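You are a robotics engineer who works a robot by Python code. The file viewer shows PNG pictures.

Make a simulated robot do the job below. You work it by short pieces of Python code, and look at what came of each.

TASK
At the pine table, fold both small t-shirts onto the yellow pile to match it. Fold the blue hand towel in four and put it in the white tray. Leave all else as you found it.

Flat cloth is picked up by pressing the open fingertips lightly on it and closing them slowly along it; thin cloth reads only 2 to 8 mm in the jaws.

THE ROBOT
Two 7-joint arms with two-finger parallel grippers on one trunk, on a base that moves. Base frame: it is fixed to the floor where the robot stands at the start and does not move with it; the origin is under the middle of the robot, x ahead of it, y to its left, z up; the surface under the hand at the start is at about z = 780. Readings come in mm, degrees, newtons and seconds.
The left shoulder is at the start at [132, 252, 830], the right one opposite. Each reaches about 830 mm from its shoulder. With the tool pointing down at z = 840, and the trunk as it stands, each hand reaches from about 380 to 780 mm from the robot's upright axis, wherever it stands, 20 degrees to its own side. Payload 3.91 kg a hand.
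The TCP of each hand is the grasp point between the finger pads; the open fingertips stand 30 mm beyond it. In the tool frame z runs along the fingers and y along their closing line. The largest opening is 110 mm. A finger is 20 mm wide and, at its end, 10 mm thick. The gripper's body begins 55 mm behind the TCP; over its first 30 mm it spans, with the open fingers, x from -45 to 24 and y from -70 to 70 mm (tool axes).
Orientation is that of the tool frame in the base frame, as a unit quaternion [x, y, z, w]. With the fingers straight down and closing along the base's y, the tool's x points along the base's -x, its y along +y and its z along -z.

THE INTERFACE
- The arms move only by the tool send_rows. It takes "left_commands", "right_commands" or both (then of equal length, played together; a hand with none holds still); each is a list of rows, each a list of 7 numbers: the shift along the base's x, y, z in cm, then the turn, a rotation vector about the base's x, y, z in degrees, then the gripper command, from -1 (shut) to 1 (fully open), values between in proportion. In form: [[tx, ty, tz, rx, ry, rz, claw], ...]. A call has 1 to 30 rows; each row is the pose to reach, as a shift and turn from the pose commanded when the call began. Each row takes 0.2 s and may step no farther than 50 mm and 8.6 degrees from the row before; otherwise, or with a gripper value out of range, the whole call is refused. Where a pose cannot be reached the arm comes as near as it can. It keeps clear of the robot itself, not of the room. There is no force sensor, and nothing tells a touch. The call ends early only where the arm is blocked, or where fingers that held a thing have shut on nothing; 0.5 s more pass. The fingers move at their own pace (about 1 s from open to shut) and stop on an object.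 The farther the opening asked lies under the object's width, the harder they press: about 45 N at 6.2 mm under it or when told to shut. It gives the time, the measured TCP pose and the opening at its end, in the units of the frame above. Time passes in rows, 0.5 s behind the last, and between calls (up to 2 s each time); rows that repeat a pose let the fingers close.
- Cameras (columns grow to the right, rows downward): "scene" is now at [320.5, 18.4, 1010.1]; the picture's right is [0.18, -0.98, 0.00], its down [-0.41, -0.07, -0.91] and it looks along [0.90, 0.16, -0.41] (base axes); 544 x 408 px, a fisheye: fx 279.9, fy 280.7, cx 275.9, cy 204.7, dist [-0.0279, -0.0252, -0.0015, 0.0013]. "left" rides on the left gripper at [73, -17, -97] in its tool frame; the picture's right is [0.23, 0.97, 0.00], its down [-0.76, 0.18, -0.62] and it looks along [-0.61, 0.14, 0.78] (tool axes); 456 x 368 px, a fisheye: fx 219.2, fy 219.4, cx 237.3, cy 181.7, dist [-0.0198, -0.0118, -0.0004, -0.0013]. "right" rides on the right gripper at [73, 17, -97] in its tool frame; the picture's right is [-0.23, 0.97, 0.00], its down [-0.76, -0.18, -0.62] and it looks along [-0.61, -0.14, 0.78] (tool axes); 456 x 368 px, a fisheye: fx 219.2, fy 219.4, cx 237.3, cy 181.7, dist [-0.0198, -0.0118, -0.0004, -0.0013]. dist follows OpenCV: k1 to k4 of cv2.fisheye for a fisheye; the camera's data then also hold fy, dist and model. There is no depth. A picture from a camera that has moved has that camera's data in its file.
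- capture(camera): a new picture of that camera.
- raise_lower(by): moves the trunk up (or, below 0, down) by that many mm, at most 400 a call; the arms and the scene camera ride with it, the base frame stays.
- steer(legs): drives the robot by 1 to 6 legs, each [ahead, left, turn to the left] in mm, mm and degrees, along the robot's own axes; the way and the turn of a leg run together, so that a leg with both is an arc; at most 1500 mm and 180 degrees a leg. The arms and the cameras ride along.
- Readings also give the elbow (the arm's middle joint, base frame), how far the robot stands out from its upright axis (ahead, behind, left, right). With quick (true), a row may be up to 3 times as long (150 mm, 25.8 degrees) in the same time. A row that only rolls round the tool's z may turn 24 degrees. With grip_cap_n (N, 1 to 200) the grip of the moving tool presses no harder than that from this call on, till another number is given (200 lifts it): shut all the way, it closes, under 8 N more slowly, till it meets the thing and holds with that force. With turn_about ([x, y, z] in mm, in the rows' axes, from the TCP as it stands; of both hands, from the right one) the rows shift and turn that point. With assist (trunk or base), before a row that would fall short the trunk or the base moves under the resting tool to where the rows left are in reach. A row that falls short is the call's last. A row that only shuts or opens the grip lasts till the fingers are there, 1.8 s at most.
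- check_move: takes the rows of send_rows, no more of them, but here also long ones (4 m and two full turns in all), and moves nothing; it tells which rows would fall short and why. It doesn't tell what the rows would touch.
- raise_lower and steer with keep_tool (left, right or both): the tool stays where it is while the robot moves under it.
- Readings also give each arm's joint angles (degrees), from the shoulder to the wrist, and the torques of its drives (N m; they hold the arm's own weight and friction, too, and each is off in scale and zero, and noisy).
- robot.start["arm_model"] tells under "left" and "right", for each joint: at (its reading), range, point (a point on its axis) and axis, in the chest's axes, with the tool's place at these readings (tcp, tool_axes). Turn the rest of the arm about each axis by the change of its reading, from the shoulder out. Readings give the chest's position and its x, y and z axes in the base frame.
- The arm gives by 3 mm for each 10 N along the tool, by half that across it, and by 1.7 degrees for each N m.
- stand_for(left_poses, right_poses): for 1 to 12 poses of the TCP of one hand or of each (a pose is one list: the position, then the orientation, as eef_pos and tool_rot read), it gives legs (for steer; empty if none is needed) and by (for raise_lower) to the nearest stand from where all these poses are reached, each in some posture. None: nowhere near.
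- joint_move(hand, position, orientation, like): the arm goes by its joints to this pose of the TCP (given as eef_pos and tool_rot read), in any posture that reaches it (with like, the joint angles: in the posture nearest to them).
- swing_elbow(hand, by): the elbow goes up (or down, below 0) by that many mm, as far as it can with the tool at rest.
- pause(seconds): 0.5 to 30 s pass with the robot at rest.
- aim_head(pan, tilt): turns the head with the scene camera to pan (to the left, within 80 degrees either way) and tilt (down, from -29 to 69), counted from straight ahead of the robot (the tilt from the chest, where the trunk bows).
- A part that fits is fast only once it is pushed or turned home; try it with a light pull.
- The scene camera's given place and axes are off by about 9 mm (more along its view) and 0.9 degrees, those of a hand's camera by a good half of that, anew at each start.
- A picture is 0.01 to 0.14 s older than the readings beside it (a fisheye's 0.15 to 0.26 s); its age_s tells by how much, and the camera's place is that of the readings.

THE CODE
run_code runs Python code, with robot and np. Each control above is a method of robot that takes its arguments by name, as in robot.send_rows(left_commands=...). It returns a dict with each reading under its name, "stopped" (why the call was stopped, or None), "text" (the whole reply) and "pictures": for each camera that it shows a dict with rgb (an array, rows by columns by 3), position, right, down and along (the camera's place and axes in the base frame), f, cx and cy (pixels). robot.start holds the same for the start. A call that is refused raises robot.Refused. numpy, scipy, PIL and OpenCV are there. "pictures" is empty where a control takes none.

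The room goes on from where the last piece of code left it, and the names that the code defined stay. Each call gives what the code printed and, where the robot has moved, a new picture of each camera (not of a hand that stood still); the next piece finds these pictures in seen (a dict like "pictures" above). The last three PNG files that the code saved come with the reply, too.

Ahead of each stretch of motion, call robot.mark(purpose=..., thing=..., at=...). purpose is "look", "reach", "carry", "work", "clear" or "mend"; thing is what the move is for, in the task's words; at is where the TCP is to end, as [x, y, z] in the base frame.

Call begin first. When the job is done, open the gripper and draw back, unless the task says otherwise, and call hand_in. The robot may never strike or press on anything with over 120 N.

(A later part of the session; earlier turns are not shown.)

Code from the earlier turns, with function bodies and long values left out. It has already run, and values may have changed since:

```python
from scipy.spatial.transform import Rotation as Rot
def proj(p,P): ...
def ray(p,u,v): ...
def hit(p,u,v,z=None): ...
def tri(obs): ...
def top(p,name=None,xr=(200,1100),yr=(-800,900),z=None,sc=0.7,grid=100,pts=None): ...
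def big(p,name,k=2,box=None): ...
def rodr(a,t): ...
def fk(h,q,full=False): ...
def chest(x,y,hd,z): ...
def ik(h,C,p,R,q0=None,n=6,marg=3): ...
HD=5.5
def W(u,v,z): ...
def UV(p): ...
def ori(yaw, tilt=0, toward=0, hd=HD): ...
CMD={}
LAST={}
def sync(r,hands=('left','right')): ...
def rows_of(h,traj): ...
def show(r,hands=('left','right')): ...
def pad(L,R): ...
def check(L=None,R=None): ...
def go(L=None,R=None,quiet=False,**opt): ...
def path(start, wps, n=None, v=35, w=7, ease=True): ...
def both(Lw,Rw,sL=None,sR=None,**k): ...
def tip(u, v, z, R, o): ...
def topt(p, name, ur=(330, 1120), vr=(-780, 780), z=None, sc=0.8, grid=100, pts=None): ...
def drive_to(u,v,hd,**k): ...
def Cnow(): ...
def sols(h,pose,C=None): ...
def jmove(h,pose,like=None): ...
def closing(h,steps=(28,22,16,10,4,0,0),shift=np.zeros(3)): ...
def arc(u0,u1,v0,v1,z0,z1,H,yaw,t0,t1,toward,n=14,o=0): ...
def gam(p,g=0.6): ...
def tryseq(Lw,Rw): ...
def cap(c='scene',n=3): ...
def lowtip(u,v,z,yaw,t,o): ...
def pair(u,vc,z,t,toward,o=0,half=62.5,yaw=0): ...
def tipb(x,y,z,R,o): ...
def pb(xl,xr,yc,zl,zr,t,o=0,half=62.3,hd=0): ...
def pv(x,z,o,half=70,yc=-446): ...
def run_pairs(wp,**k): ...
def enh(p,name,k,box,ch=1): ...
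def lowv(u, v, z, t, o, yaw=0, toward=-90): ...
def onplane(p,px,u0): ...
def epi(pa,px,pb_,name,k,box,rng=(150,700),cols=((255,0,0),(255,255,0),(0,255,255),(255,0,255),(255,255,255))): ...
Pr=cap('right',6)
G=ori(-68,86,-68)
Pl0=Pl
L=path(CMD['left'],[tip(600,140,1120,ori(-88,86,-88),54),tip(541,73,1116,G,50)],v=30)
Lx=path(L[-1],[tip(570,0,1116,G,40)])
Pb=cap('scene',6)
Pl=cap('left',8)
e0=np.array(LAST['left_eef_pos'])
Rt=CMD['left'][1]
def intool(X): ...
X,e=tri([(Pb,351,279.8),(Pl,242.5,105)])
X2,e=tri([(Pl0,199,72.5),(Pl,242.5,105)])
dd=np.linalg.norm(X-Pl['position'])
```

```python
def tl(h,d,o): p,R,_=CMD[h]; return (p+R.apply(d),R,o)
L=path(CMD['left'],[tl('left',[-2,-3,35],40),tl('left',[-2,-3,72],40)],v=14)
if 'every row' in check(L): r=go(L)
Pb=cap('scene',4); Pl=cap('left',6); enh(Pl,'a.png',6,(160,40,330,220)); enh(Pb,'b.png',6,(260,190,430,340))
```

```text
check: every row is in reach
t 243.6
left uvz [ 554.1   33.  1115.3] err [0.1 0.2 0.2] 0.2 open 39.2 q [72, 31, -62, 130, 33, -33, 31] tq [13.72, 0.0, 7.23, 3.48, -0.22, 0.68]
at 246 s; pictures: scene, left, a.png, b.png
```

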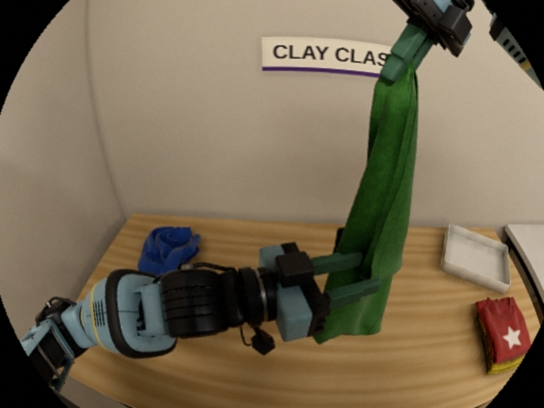

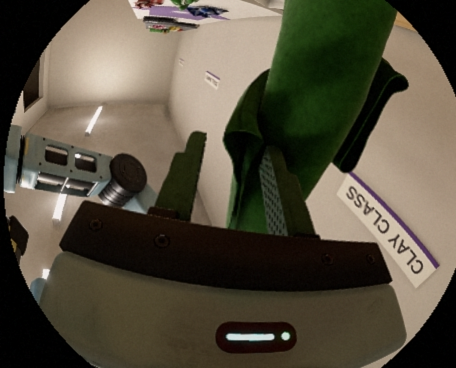

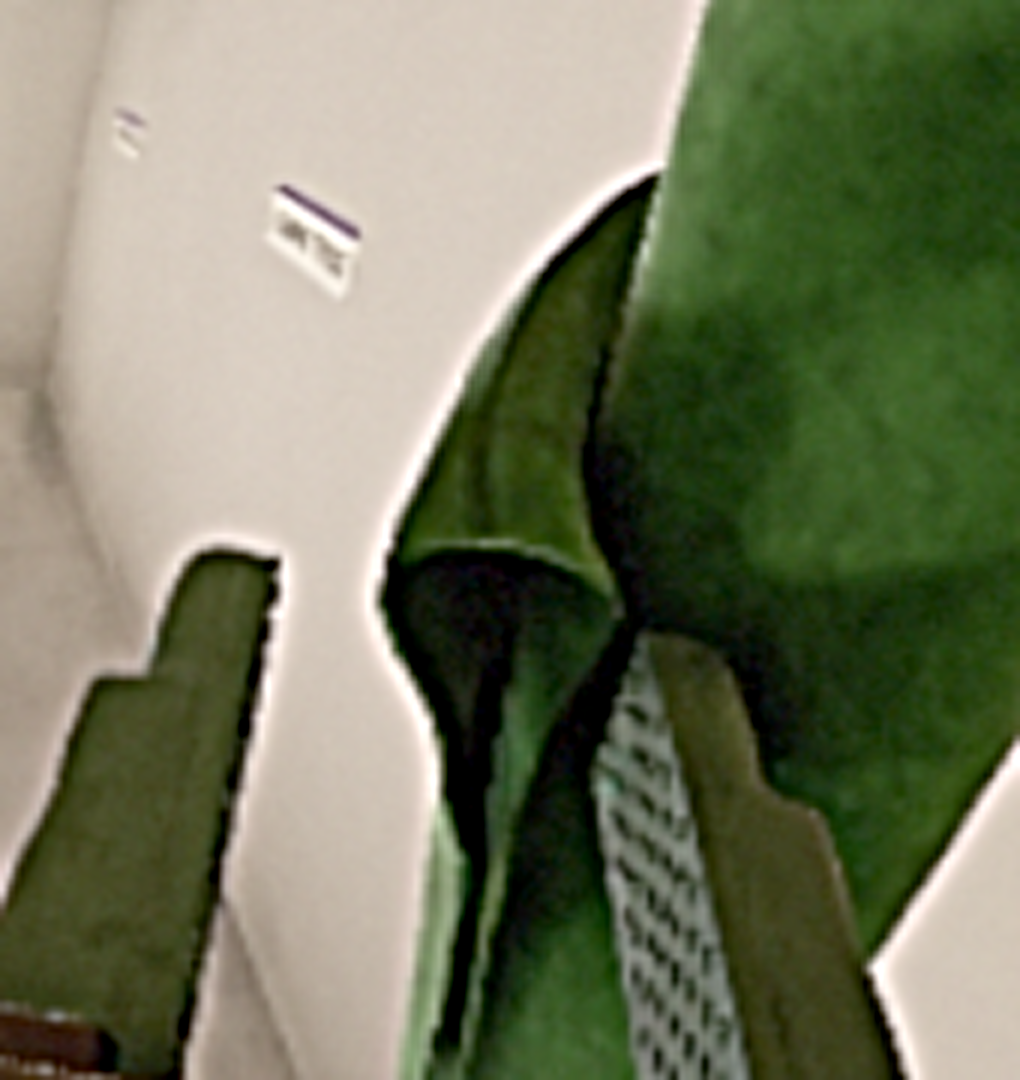

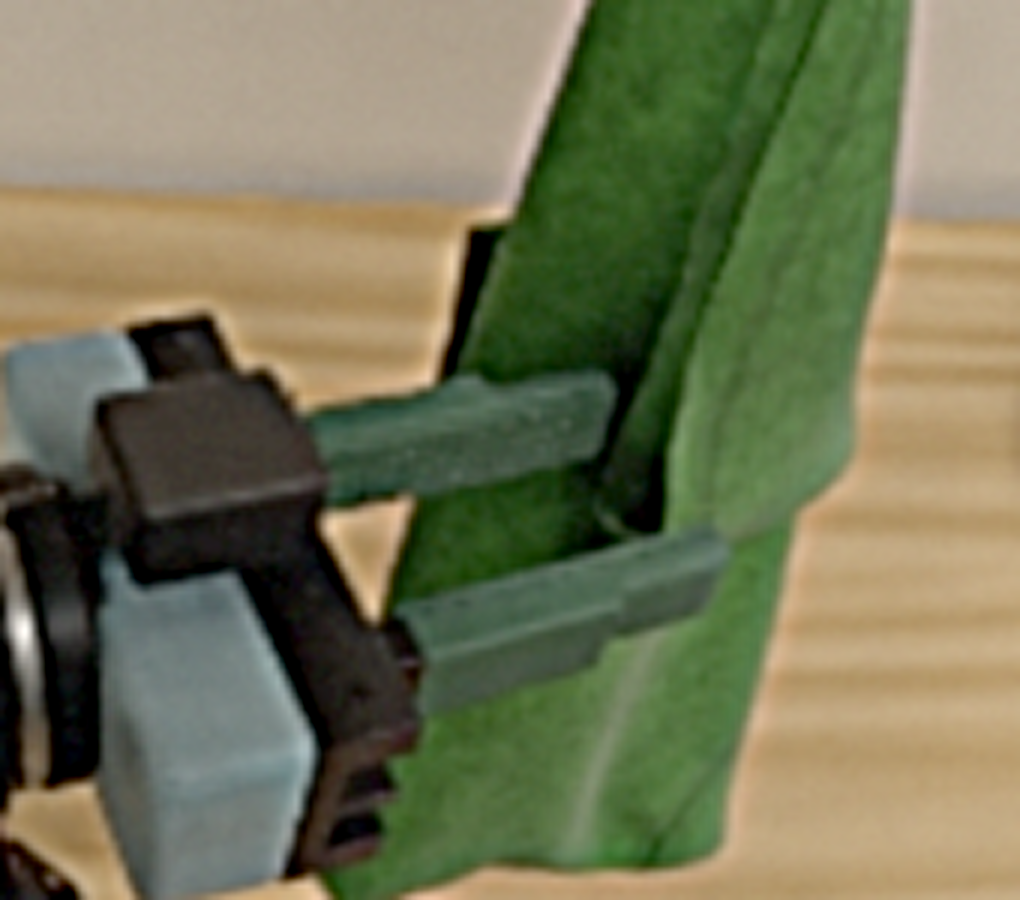

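```python
p,Rr_,_=CMD['left']; c=UV(p+Rr_.apply([0,0,30]))
L=path(CMD['left'],[tip(c[0]+4,c[1]-14,c[2]+1,ori(-76,86,-76),40),tip(c[0]+3,c[1]-34,c[2]+3,ori(-84,86,-84),40)],n=3,ease=False)
if 'every row' in check(L): r=go(L)
Pb=cap('scene',4); Pl=cap('left',6); enh(Pl,'a.png',6,(160,40,330,220)); enh(Pb,'b.png',6,(280,190,450,340))
```

```text
check: every row is in reach
t 246.8
left uvz [ 565.6    2.3 1118.1] err [0.4 1.4 0. ] 0.3 open 39.2 q [102, 32, -91, 116, 67, -2, 14] tq [16.04, 0.4, 9.07, 1.53, -0.02, 0.81]
at 250 s; pictures: scene, left, a.png, b.png
```

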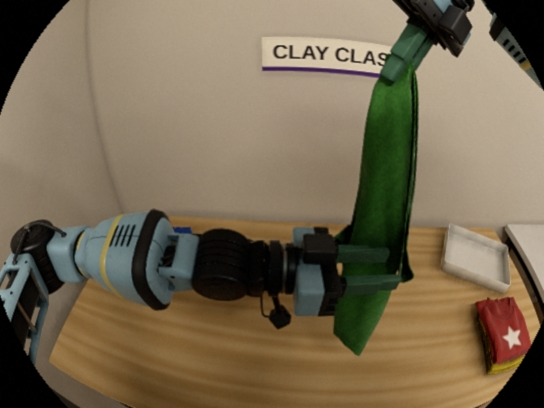

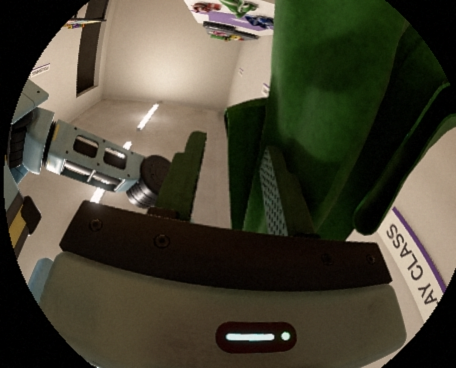

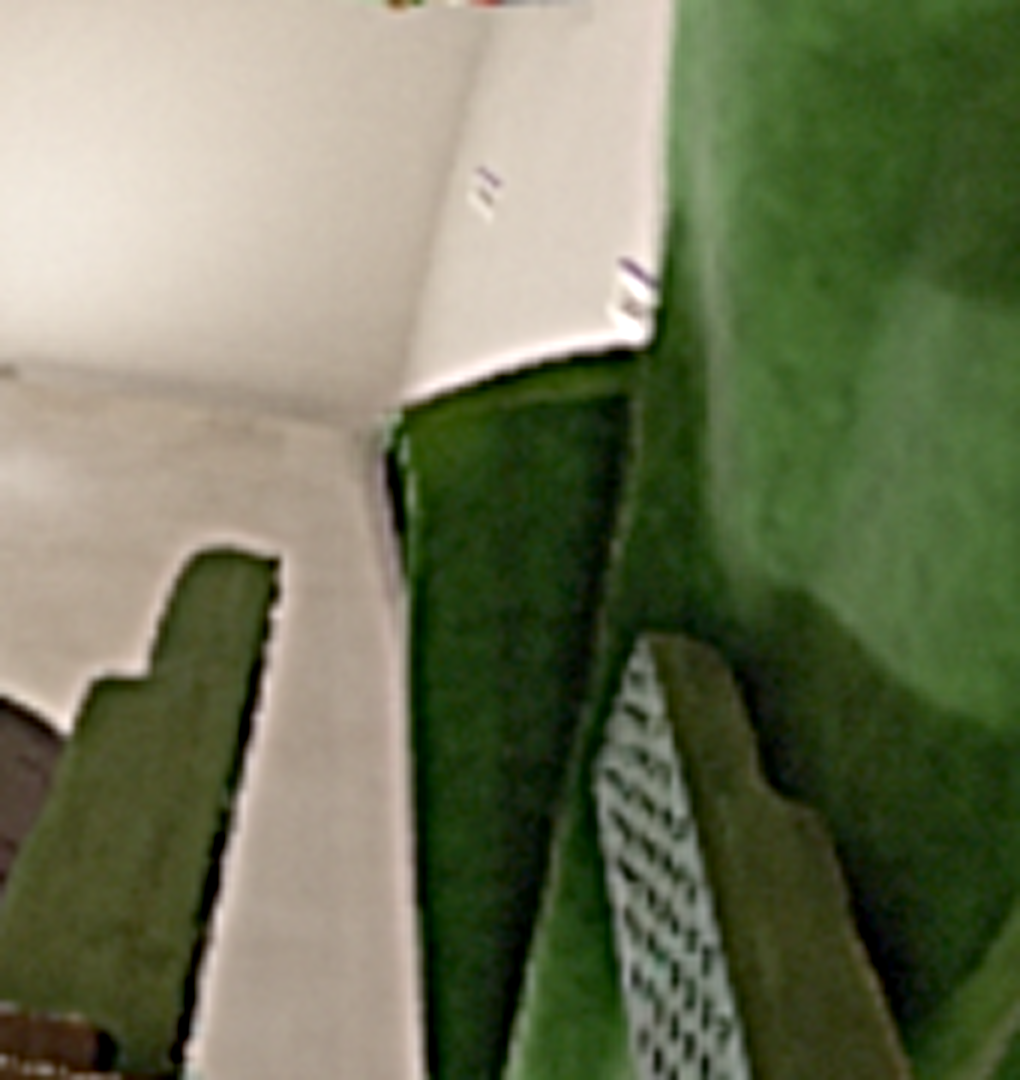

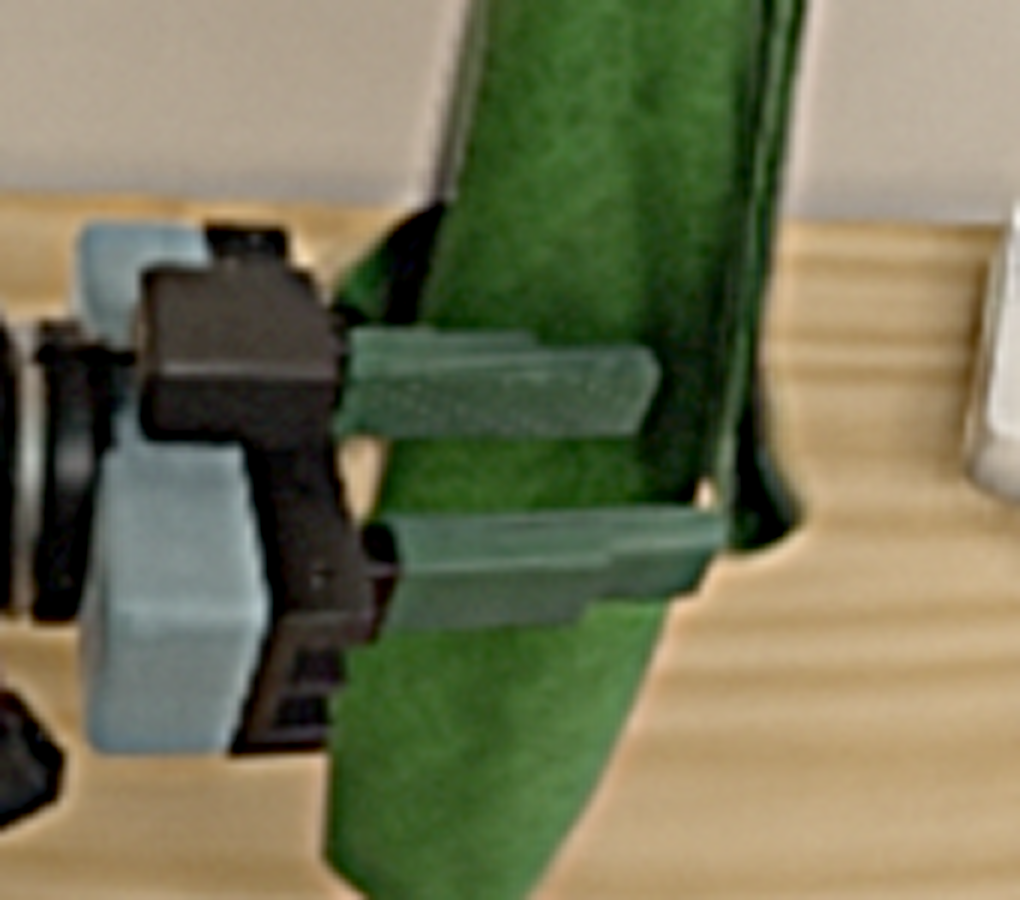

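```python
X,e=tri([(Pb,406,281),(Pl,226.5,108)]); print('corner',UV(X),e)
p,Rr_,_=CMD['left']; F=p+Rr_.apply([0,24.6,30]); print('far finger',UV(F),proj(Pb,F)[0],'near',proj(Pb,p+Rr_.apply([0,-24.6,30]))[0])
def piv(az,o,du=0,dv=0,dz=0):
    R=ori(az,86,az); return (F+W(du,dv,dz)-R.apply([0,o/2+5,30]),R,o)
L=path(CMD['left'],[piv(-74,66),piv(-55,70),piv(-32,66)],w=6)
check(L)
```

```text
corner [ 562.   -59.4 1096.9] [0.5, 0.5]
far finger [ 592.7  -26.2 1116. ] [383.86689538 255.9305562 ] near [394.44179895 283.01639831]
check: every row is in reach
at 250 s; pictures: scene
```

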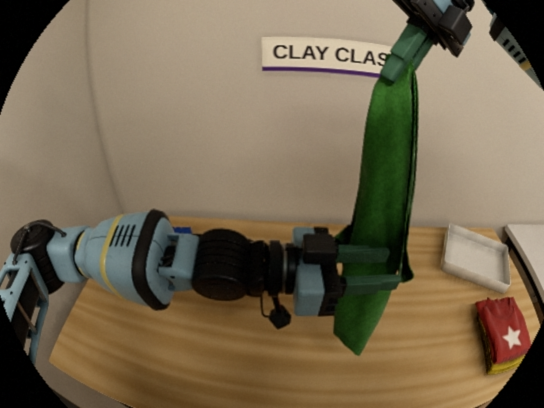

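```python
L=path(CMD['left'],[piv(-74,66),piv(-55,72),piv(-22,66)],w=6)
if 'every row' in check(L): r=go(L)
Pb=cap('scene',4); Pl=cap('left',6); enh(Pl,'a.png',5,(130,20,350,230)); enh(Pb,'b.png',6,(300,190,470,340))
```

```text
check: every row is in reach
t 253.4
left uvz [ 550.5  -49.7 1117.9] err [-0.3  0.5 -0.2] 0.2 open 67.2 q [53, -11, -66, 120, -36, -80, 41] tq [9.4, -8.78, 3.13, 5.4, -0.61, 0.56]
at 254 s; pictures: scene, left, a.png, b.png
```

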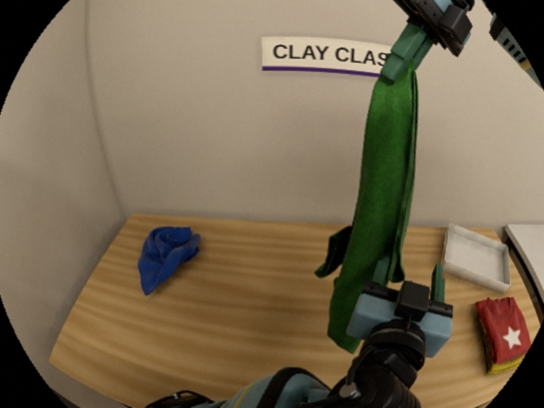

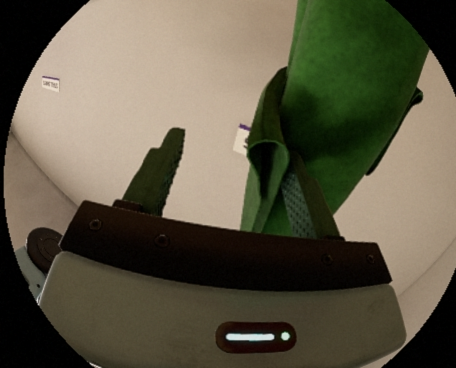

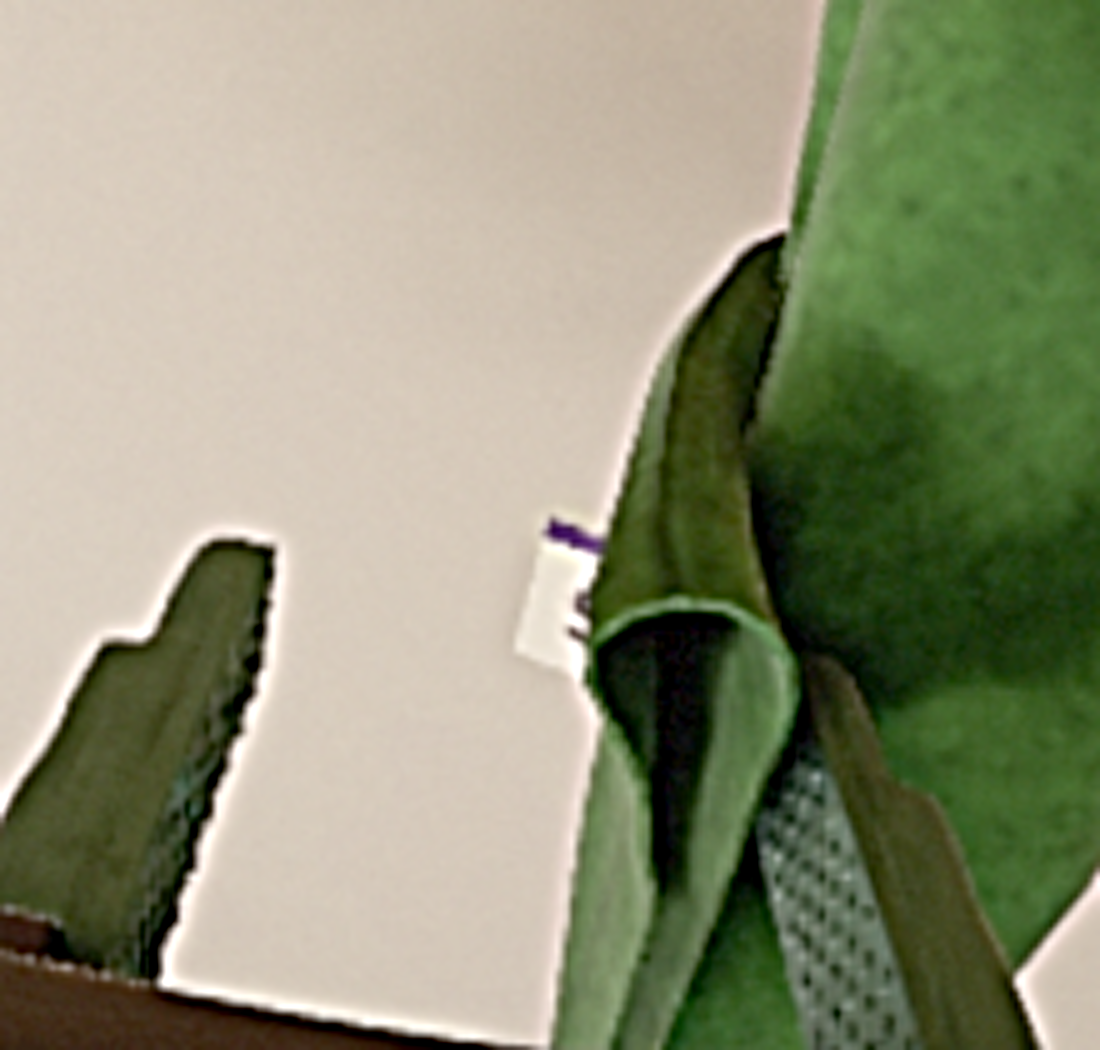

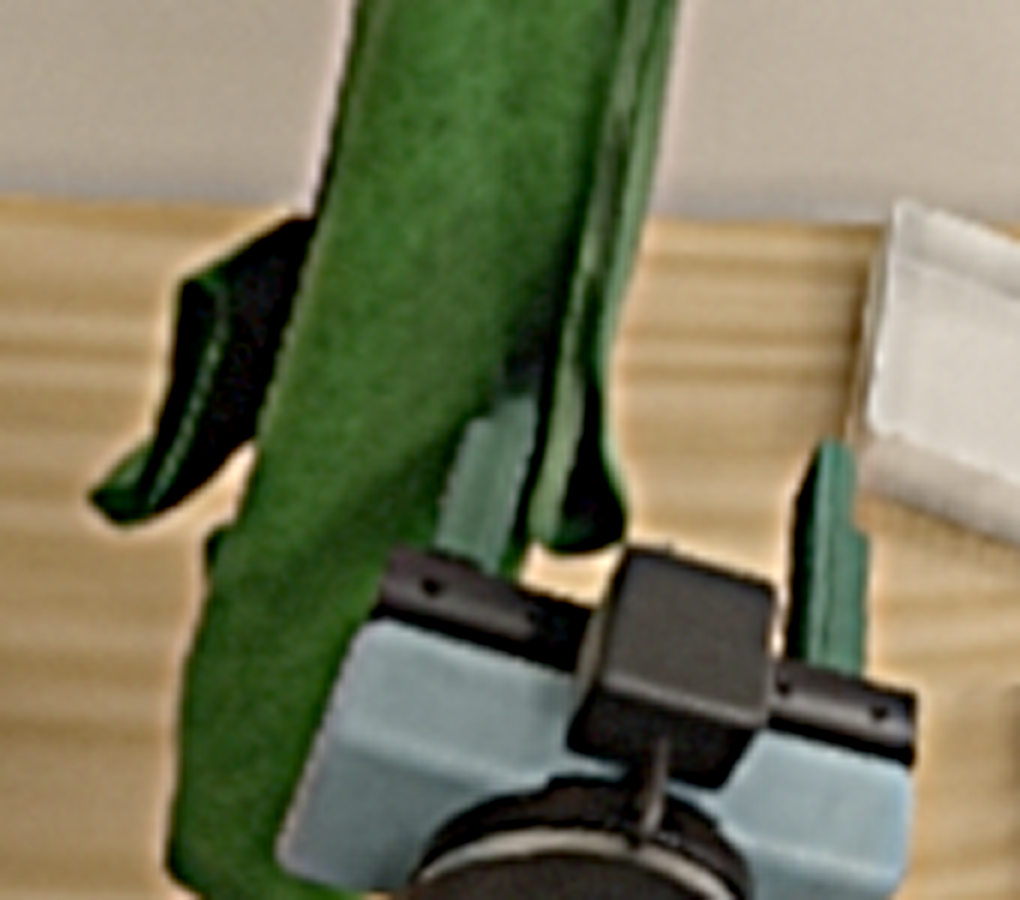

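```python
X,e=tri([(Pb,396,281),(Pl,268,140)]); e0=np.array(LAST['left_eef_pos']); Rt=CMD['left'][1]; print(UV(X),e,intool(X))
L=[piv(-22,o,du=1.0*i,dv=-0.8*i,dz=-0.4*i) for i,o in enumerate((54,42,30,20,10,0,0))]
if 'every row' in check(L): r=go(L)
Pb=cap('scene',2); Pl=cap('left',4); enh(Pl,'a.png',5,(130,20,350,230))
```

```text
[ 564.   -41.7 1095.6] [2.6, 2.6] [21.6 12.5 11.1]
check: every row is in reach
t 255.7
left uvz [ 568.9  -24.3 1115.8] err [-0.2  0.1  0.1] 0.2 open 2.8 q [53, -7, -63, 122, -33, -78, 40] tq [10.75, -7.38, 3.18, 4.86, -0.51, 0.71]
at 257 s; pictures: scene, left, a.png
```

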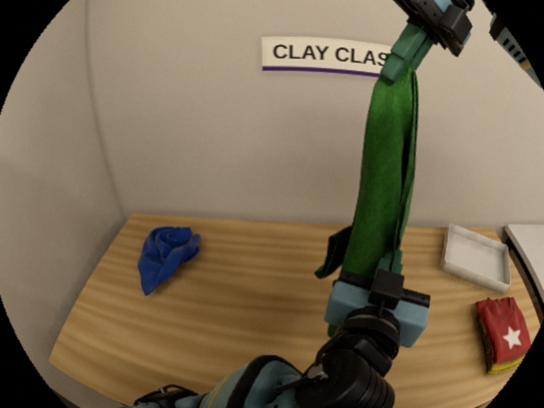

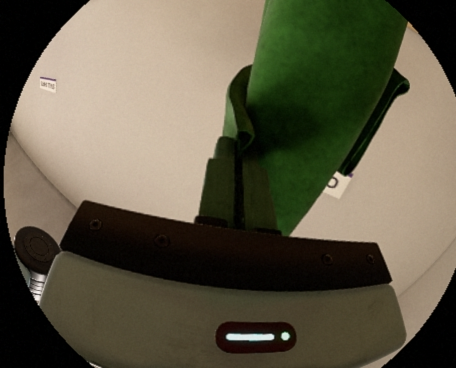

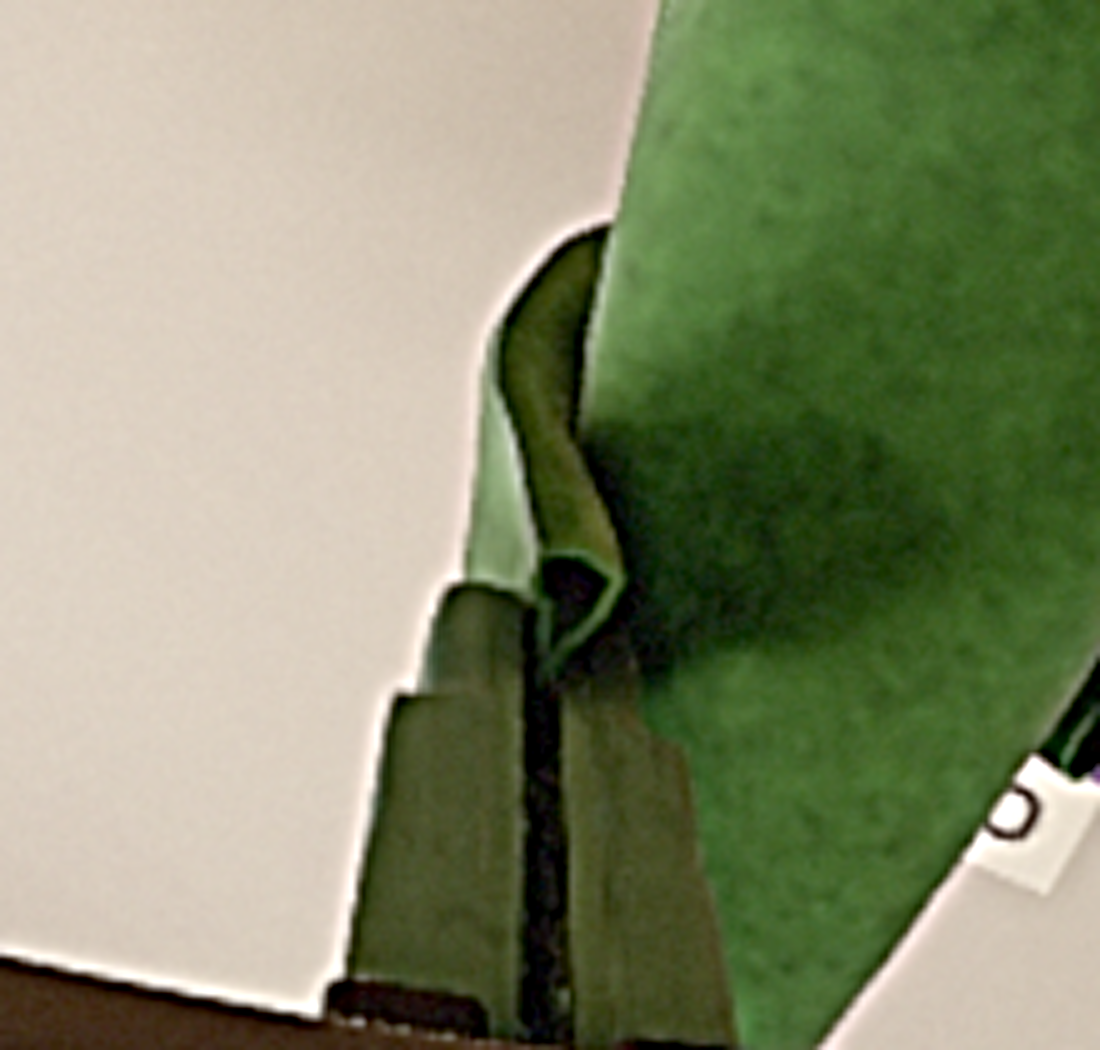

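```python
robot.mark(purpose='work',thing='green t-shirt, spread it by the hem',at=tip(600,205,1250,ori(-90,20,-90),0)[0].tolist())
L,R=both([tip(570,30,1125,ori(-55,84,-55),0),tip(575,130,1170,ori(-85,60,-85),0),tip(600,205,1250,ori(-90,20,-90),0)],[tip(620,-10,1320,ori(170,28,90),0),tip(610,-25,1290,ori(125,25,90),0),tip(600,-30,1250,ori(90,20,90),0)],v=28,w=6.5)
print([round(np.linalg.norm(a[0]+a[1].apply([0,0,30])-b[0]-b[1].apply([0,0,30]))) for a,b in zip(L,R)])
if 'every row' in check(L,R): r=go(L,R)
Pb=cap('scene',6); enh(Pb,'b.png',3,(110,30,460,380))
```

```text
[230, 226, 222, 218, 214, 211, 207, 205, 202, 201, 200, 200, 200, 202, 204, 206, 209, 212, 216, 222, 228, 233, 235]
check: every row is in reach
t 261.7
left uvz [ 600.2  215.5 1278.5] err [0.2 0.2 0.3] 0.1 open 3.2 q [125, 32, -62, 91, 113, -106, -20] tq [17.63, -0.67, 6.74, -1.37, 0.22, 0.25]
right uvz [ 599.9  -39.6 1278.1] err [-0.2  0.7 -0.1] 0.1 open 2.8 q [148, 37, -97, 91, 132, -88, -32] tq [15.06, -0.72, 8.6, -4.1, 0.11, 0.26]
at 265 s; pictures: scene, right, left, b.png
```

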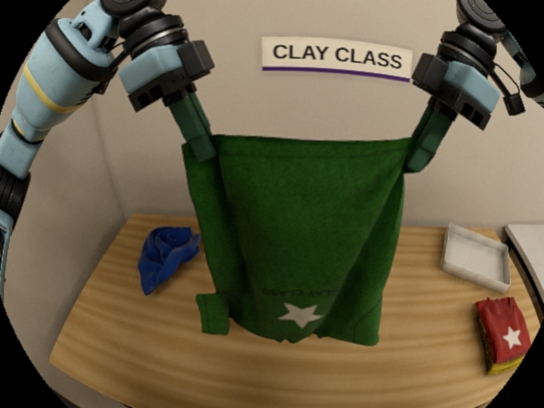

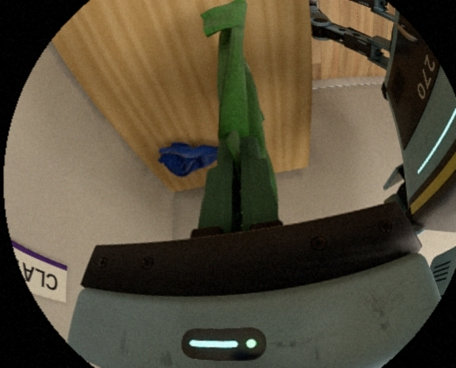

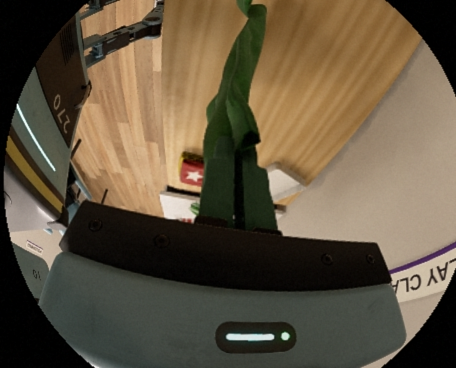

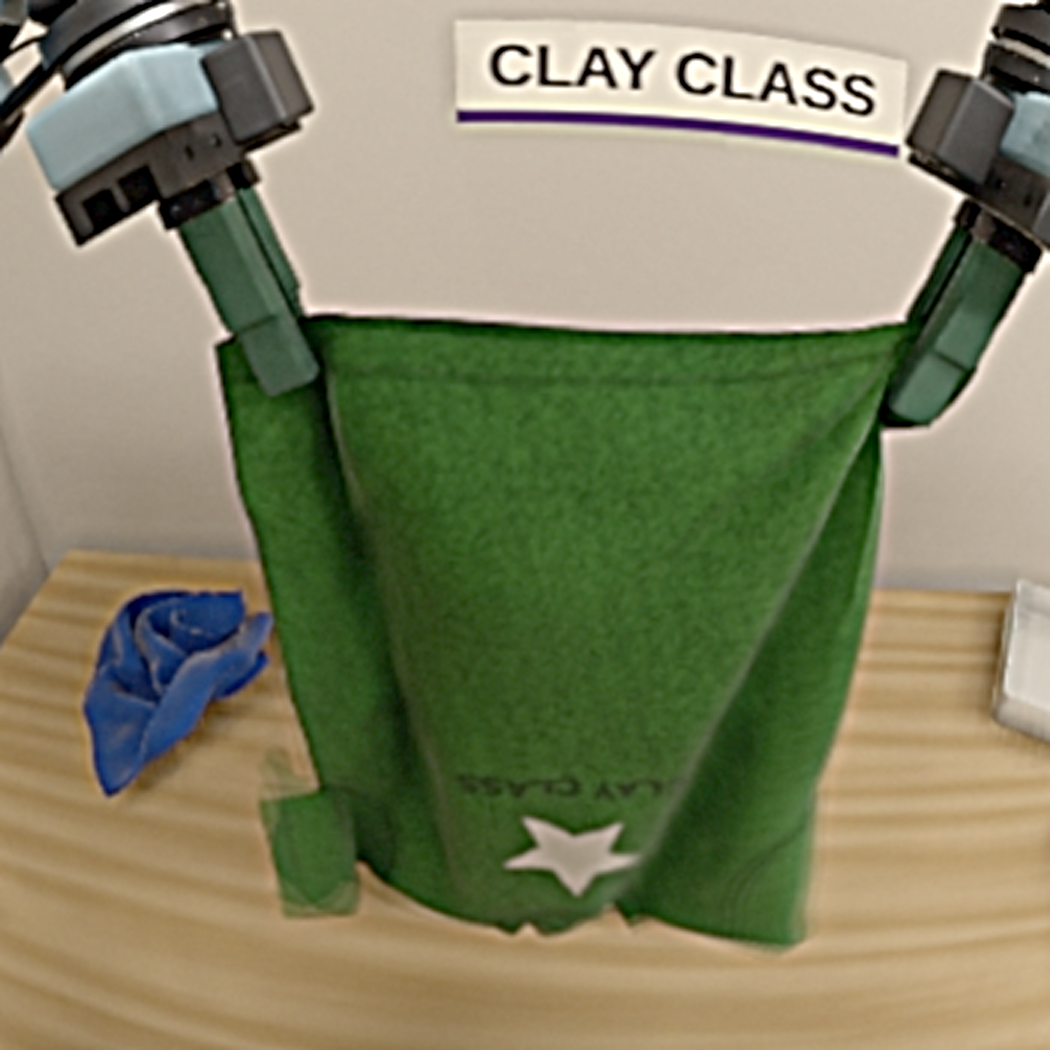

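```python
b=UV(LAST['robot x, y, heading'][:2]); print(b)
def hp(uc,vc,z,yaw,t=0,toward=90,half=123,inw=0,o=0):
    d=np.array([-np.sin(np.radians(yaw)),np.cos(np.radians(yaw))])*half
    T=Rot.from_rotvec(np.array([np.sin(np.radians(toward+HD)),-np.cos(np.radians(toward+HD)),0])*np.radians(t))
    return tip(uc+d[0],vc+d[1],z,T*ori(-90+yaw,inw,-90+yaw),o),tip(uc-d[0],vc-d[1],z,T*ori(90+yaw,inw,90+yaw),o)
for ah in (420,440):
  for v0 in (60,120):
    wp=[hp(b[0]+450,b[1]+20,1215,45,inw=8),hp(b[0]+ah,b[1]+v0,1175,90),hp(b[0]+ah,b[1]-20,1010,90,15),hp(b[0]+ah,b[1]-100,800,90,30)]
    print(ah,v0); L,R=run_pairs(wp,v=50,w=14); check(L,R)
```

```text
[141.2  90.2   0. ]
420 60
check: left hand would fall short: row 17, 18, 19 (row 17: the arm would meet the robot's body; short by 43.0 mm and 3.0 degrees; no clear posture reaches the last pose from here; it does with the base -71.0 mm ahead and -71.0 to the left; it does with the tool turned by [-15.0, -1.0, 0.0] degrees about the base axes; with assist the robot looks for a place from which the rows are in reach)
420 120
check: left hand would fall short: row 17, 18, 19, 20 (row 17: the arm would meet the robot's body; short by 9.0 mm and 1.0 degrees; no clear posture reaches the last pose from here; it does with the base -71.0 mm ahead and -71.0 to the left; it does with the tool turned by [-15.0, -1.0, 0.0] degrees about the base axes; with assist the robot looks for a place from which the rows are in reach)
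right hand would fall short: row 7, 8, 9, 10 (row 7: the arm would meet the robot's body; short by 16.0 mm and 3.0 degrees; another posture of the arm reaches the last pose; with assist the robot looks for a place from which the rows are in reach)
440 60
check: left hand would fall short: row 17, 18, 19 (row 17: the arm would meet the robot's body; short by 38.0 mm and 2.0 degrees; no clear posture reaches the last pose from here; it does with the base -71.0 mm ahead and -71.0 to the left; it does with the tool turned by [-15.0, -1.0, 0.0] degrees about the base axes; with assist the robot looks for a place from which the rows are in reach)
right hand would fall short: row 8 (row 8: the arm would meet the robot's body; short by 21.0 mm and 9.0 degrees; another posture of the arm reaches the last pose; with assist the robot looks for a place from which the rows are in reach)
440 120
check: left hand would fall short: row 18, 19, 20 (row 18: the arm would meet the robot's body; short by 43.0 mm and 3.0 degrees; no clear posture reaches the last pose from here; it does with the base -71.0 mm ahead and -71.0 to the left; it does with the tool turned by [-15.0, -1.0, 0.0] degrees about the base axes; with assist the robot looks for a place from which the rows are in reach)
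right hand would fall short: row 7, 8, 9, 10 (row 7: the arm would meet the robot's body; short by 28.0 mm and 5.0 degrees; another posture of the arm reaches the last pose; with assist the robot looks for a place from which the rows are in reach)
at 265 s; pictures: scene
```

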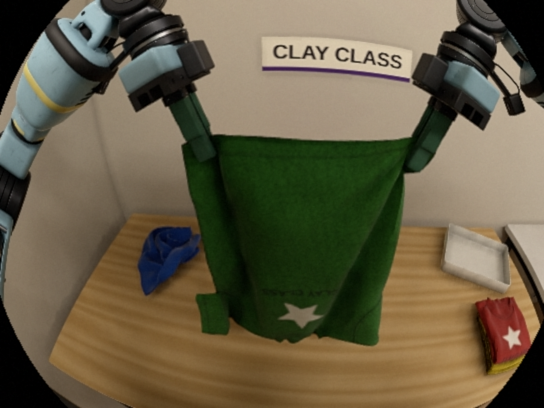

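```python
robot.mark(purpose='work',thing='green t-shirt, lay it flat face down',at=tip(517,-190,797,ori(0),0)[0].tolist())
r=drive_to(220,170,5.5); b=UV(LAST['robot x, y, heading'][:2])
uc=b[0]+420
wp=[hp(b[0]+445,b[1]+25,1225,45,inw=8,half=121),hp(uc,b[1]+60,1185,90),hp(uc,b[1]+52,1160,90),hp(uc,b[1]-35,1050,90,8)]
L,R=run_pairs(wp,v=22,w=6.5)
if 'every row' in check(L,R): r=go(L,R)
r=robot.aim_head(pan=5,tilt=55); LAST.update(r)
Pb=cap('scene',2); big(gam(Pb),'b.png',2)
```

```text
stopped None base uv [223.6 175. ] heading 5.7 t 267.0
check: every row is in reach
t 273.9
left uvz [ 520.4  135.2 1080.2] err [-0.2 -0.6  0.5] 0.3 open 2.8 q [135, 2, -96, 112, 114, -84, 106] tq [13.43, 3.25, 7.05, -2.89, 0.1, -0.14]
right uvz [ 765.4  134.9 1079.8] err [-1.1 -1.1  0.1] 0.2 open 2.8 q [116, 17, -84, 78, 97, -91, -118] tq [20.21, 0.52, 9.16, -0.58, 0.13, 0.12]
at 276 s; pictures: scene, right, left, b.png
```

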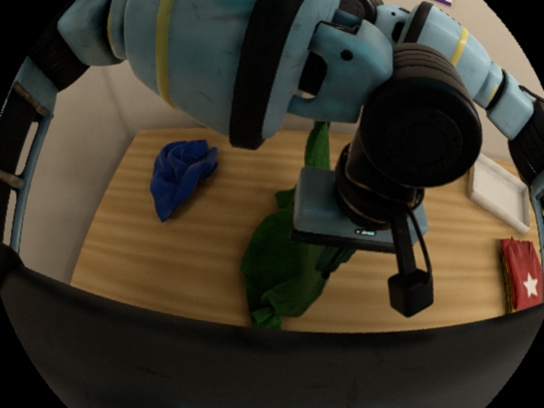

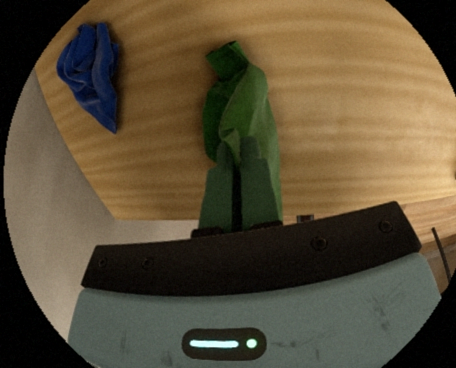

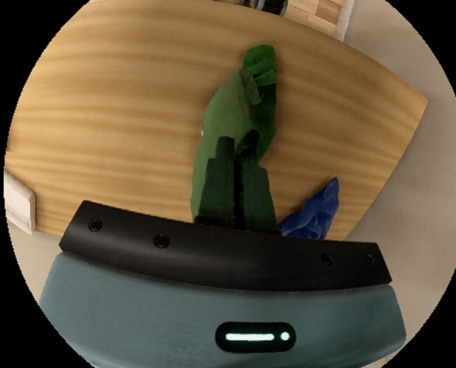

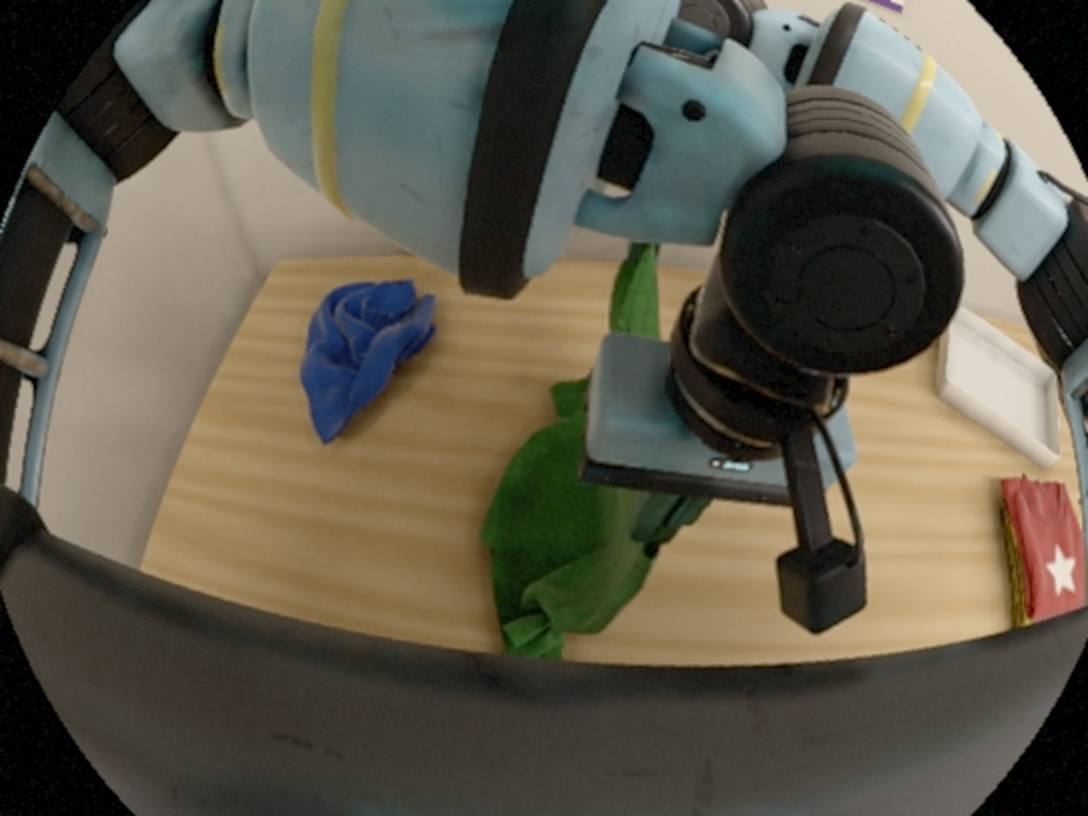

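```python
def side(dv,du=0):
    x,y,h=LAST['robot x, y, heading']; b=UV([x,y]); return drive_to(b[0]+du,b[1]+dv,h)
def tipuv(h): p,R,_=CMD[h]; return UV(p+R.apply([0,0,30]))
r=side(-140)
c=(tipuv('left')+tipuv('right'))/2
L,R=run_pairs([hp(c[0],c[1]-10,920,90,12)],v=25)
if 'every row' in check(L,R):
    r=go(L,R); r=side(-150)
Pb=cap('scene',2); big(gam(Pb),'b.png',2); print(tipuv('left'),tipuv('right'))
```

```text
stopped None base uv [223.   34.9] heading 5.7 t 277.7
check: every row is in reach
t 280.4
left uvz [518.9 -16.3 949.2] err [ 0.   0.8 -0.1] 0.3 open 2.8 q [125, -7, -110, 108, 102, -76, 109] tq [14.27, 2.27, 7.23, -1.17, 0.16, -0.22]
right uvz [764.5 -16.7 949.4] err [-0.3  0.5  0.1] 0.3 open 2.8 q [103, 21, -88, 82, 89, -78, -120] tq [19.56, 1.14, 9.74, 0.46, 0.21, 0.32]
stopped None base uv [ 223.1 -117.7] heading 5.3 t 282.8
[ 518.8 -158.7  920.1] [ 764.7 -159.4  920.2]
at 283 s; pictures: scene, right, left, b.png
```

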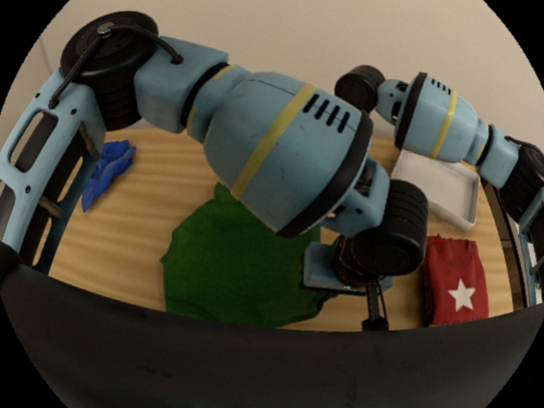

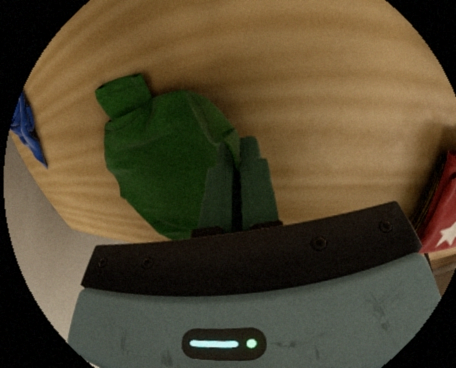

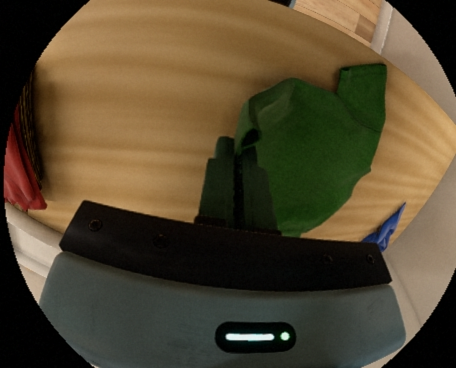

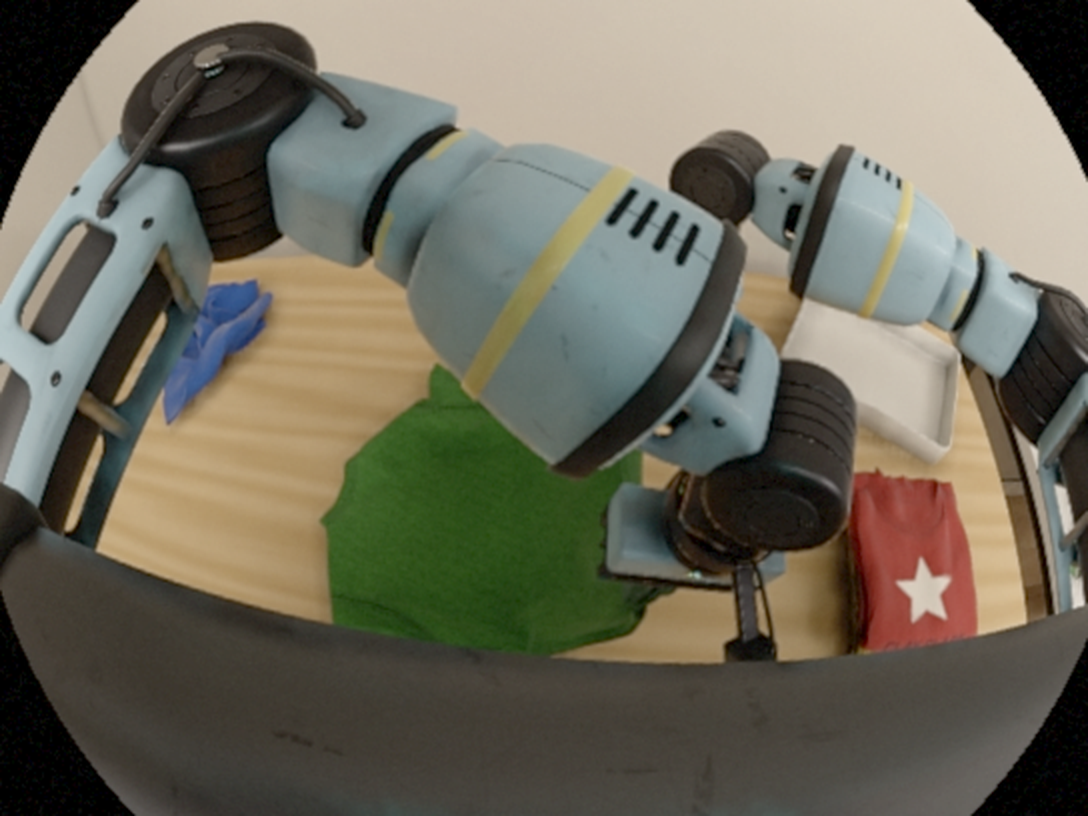

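```python
Pl=cap('left',3); Pr=cap('right',3)
topt(gam(Pl),'a.png',ur=(350,950),vr=(-300,300),z=783,sc=1.5,grid=50)
topt(gam(Pr),'b.png',ur=(350,950),vr=(-300,300),z=783,sc=1.5,grid=50)
topt(gam(Pb),'t.png',ur=(350,950),vr=(-500,300),z=783,sc=1.3,grid=50)
```

```text
at 283 s; pictures: a.png, b.png, t.png
```

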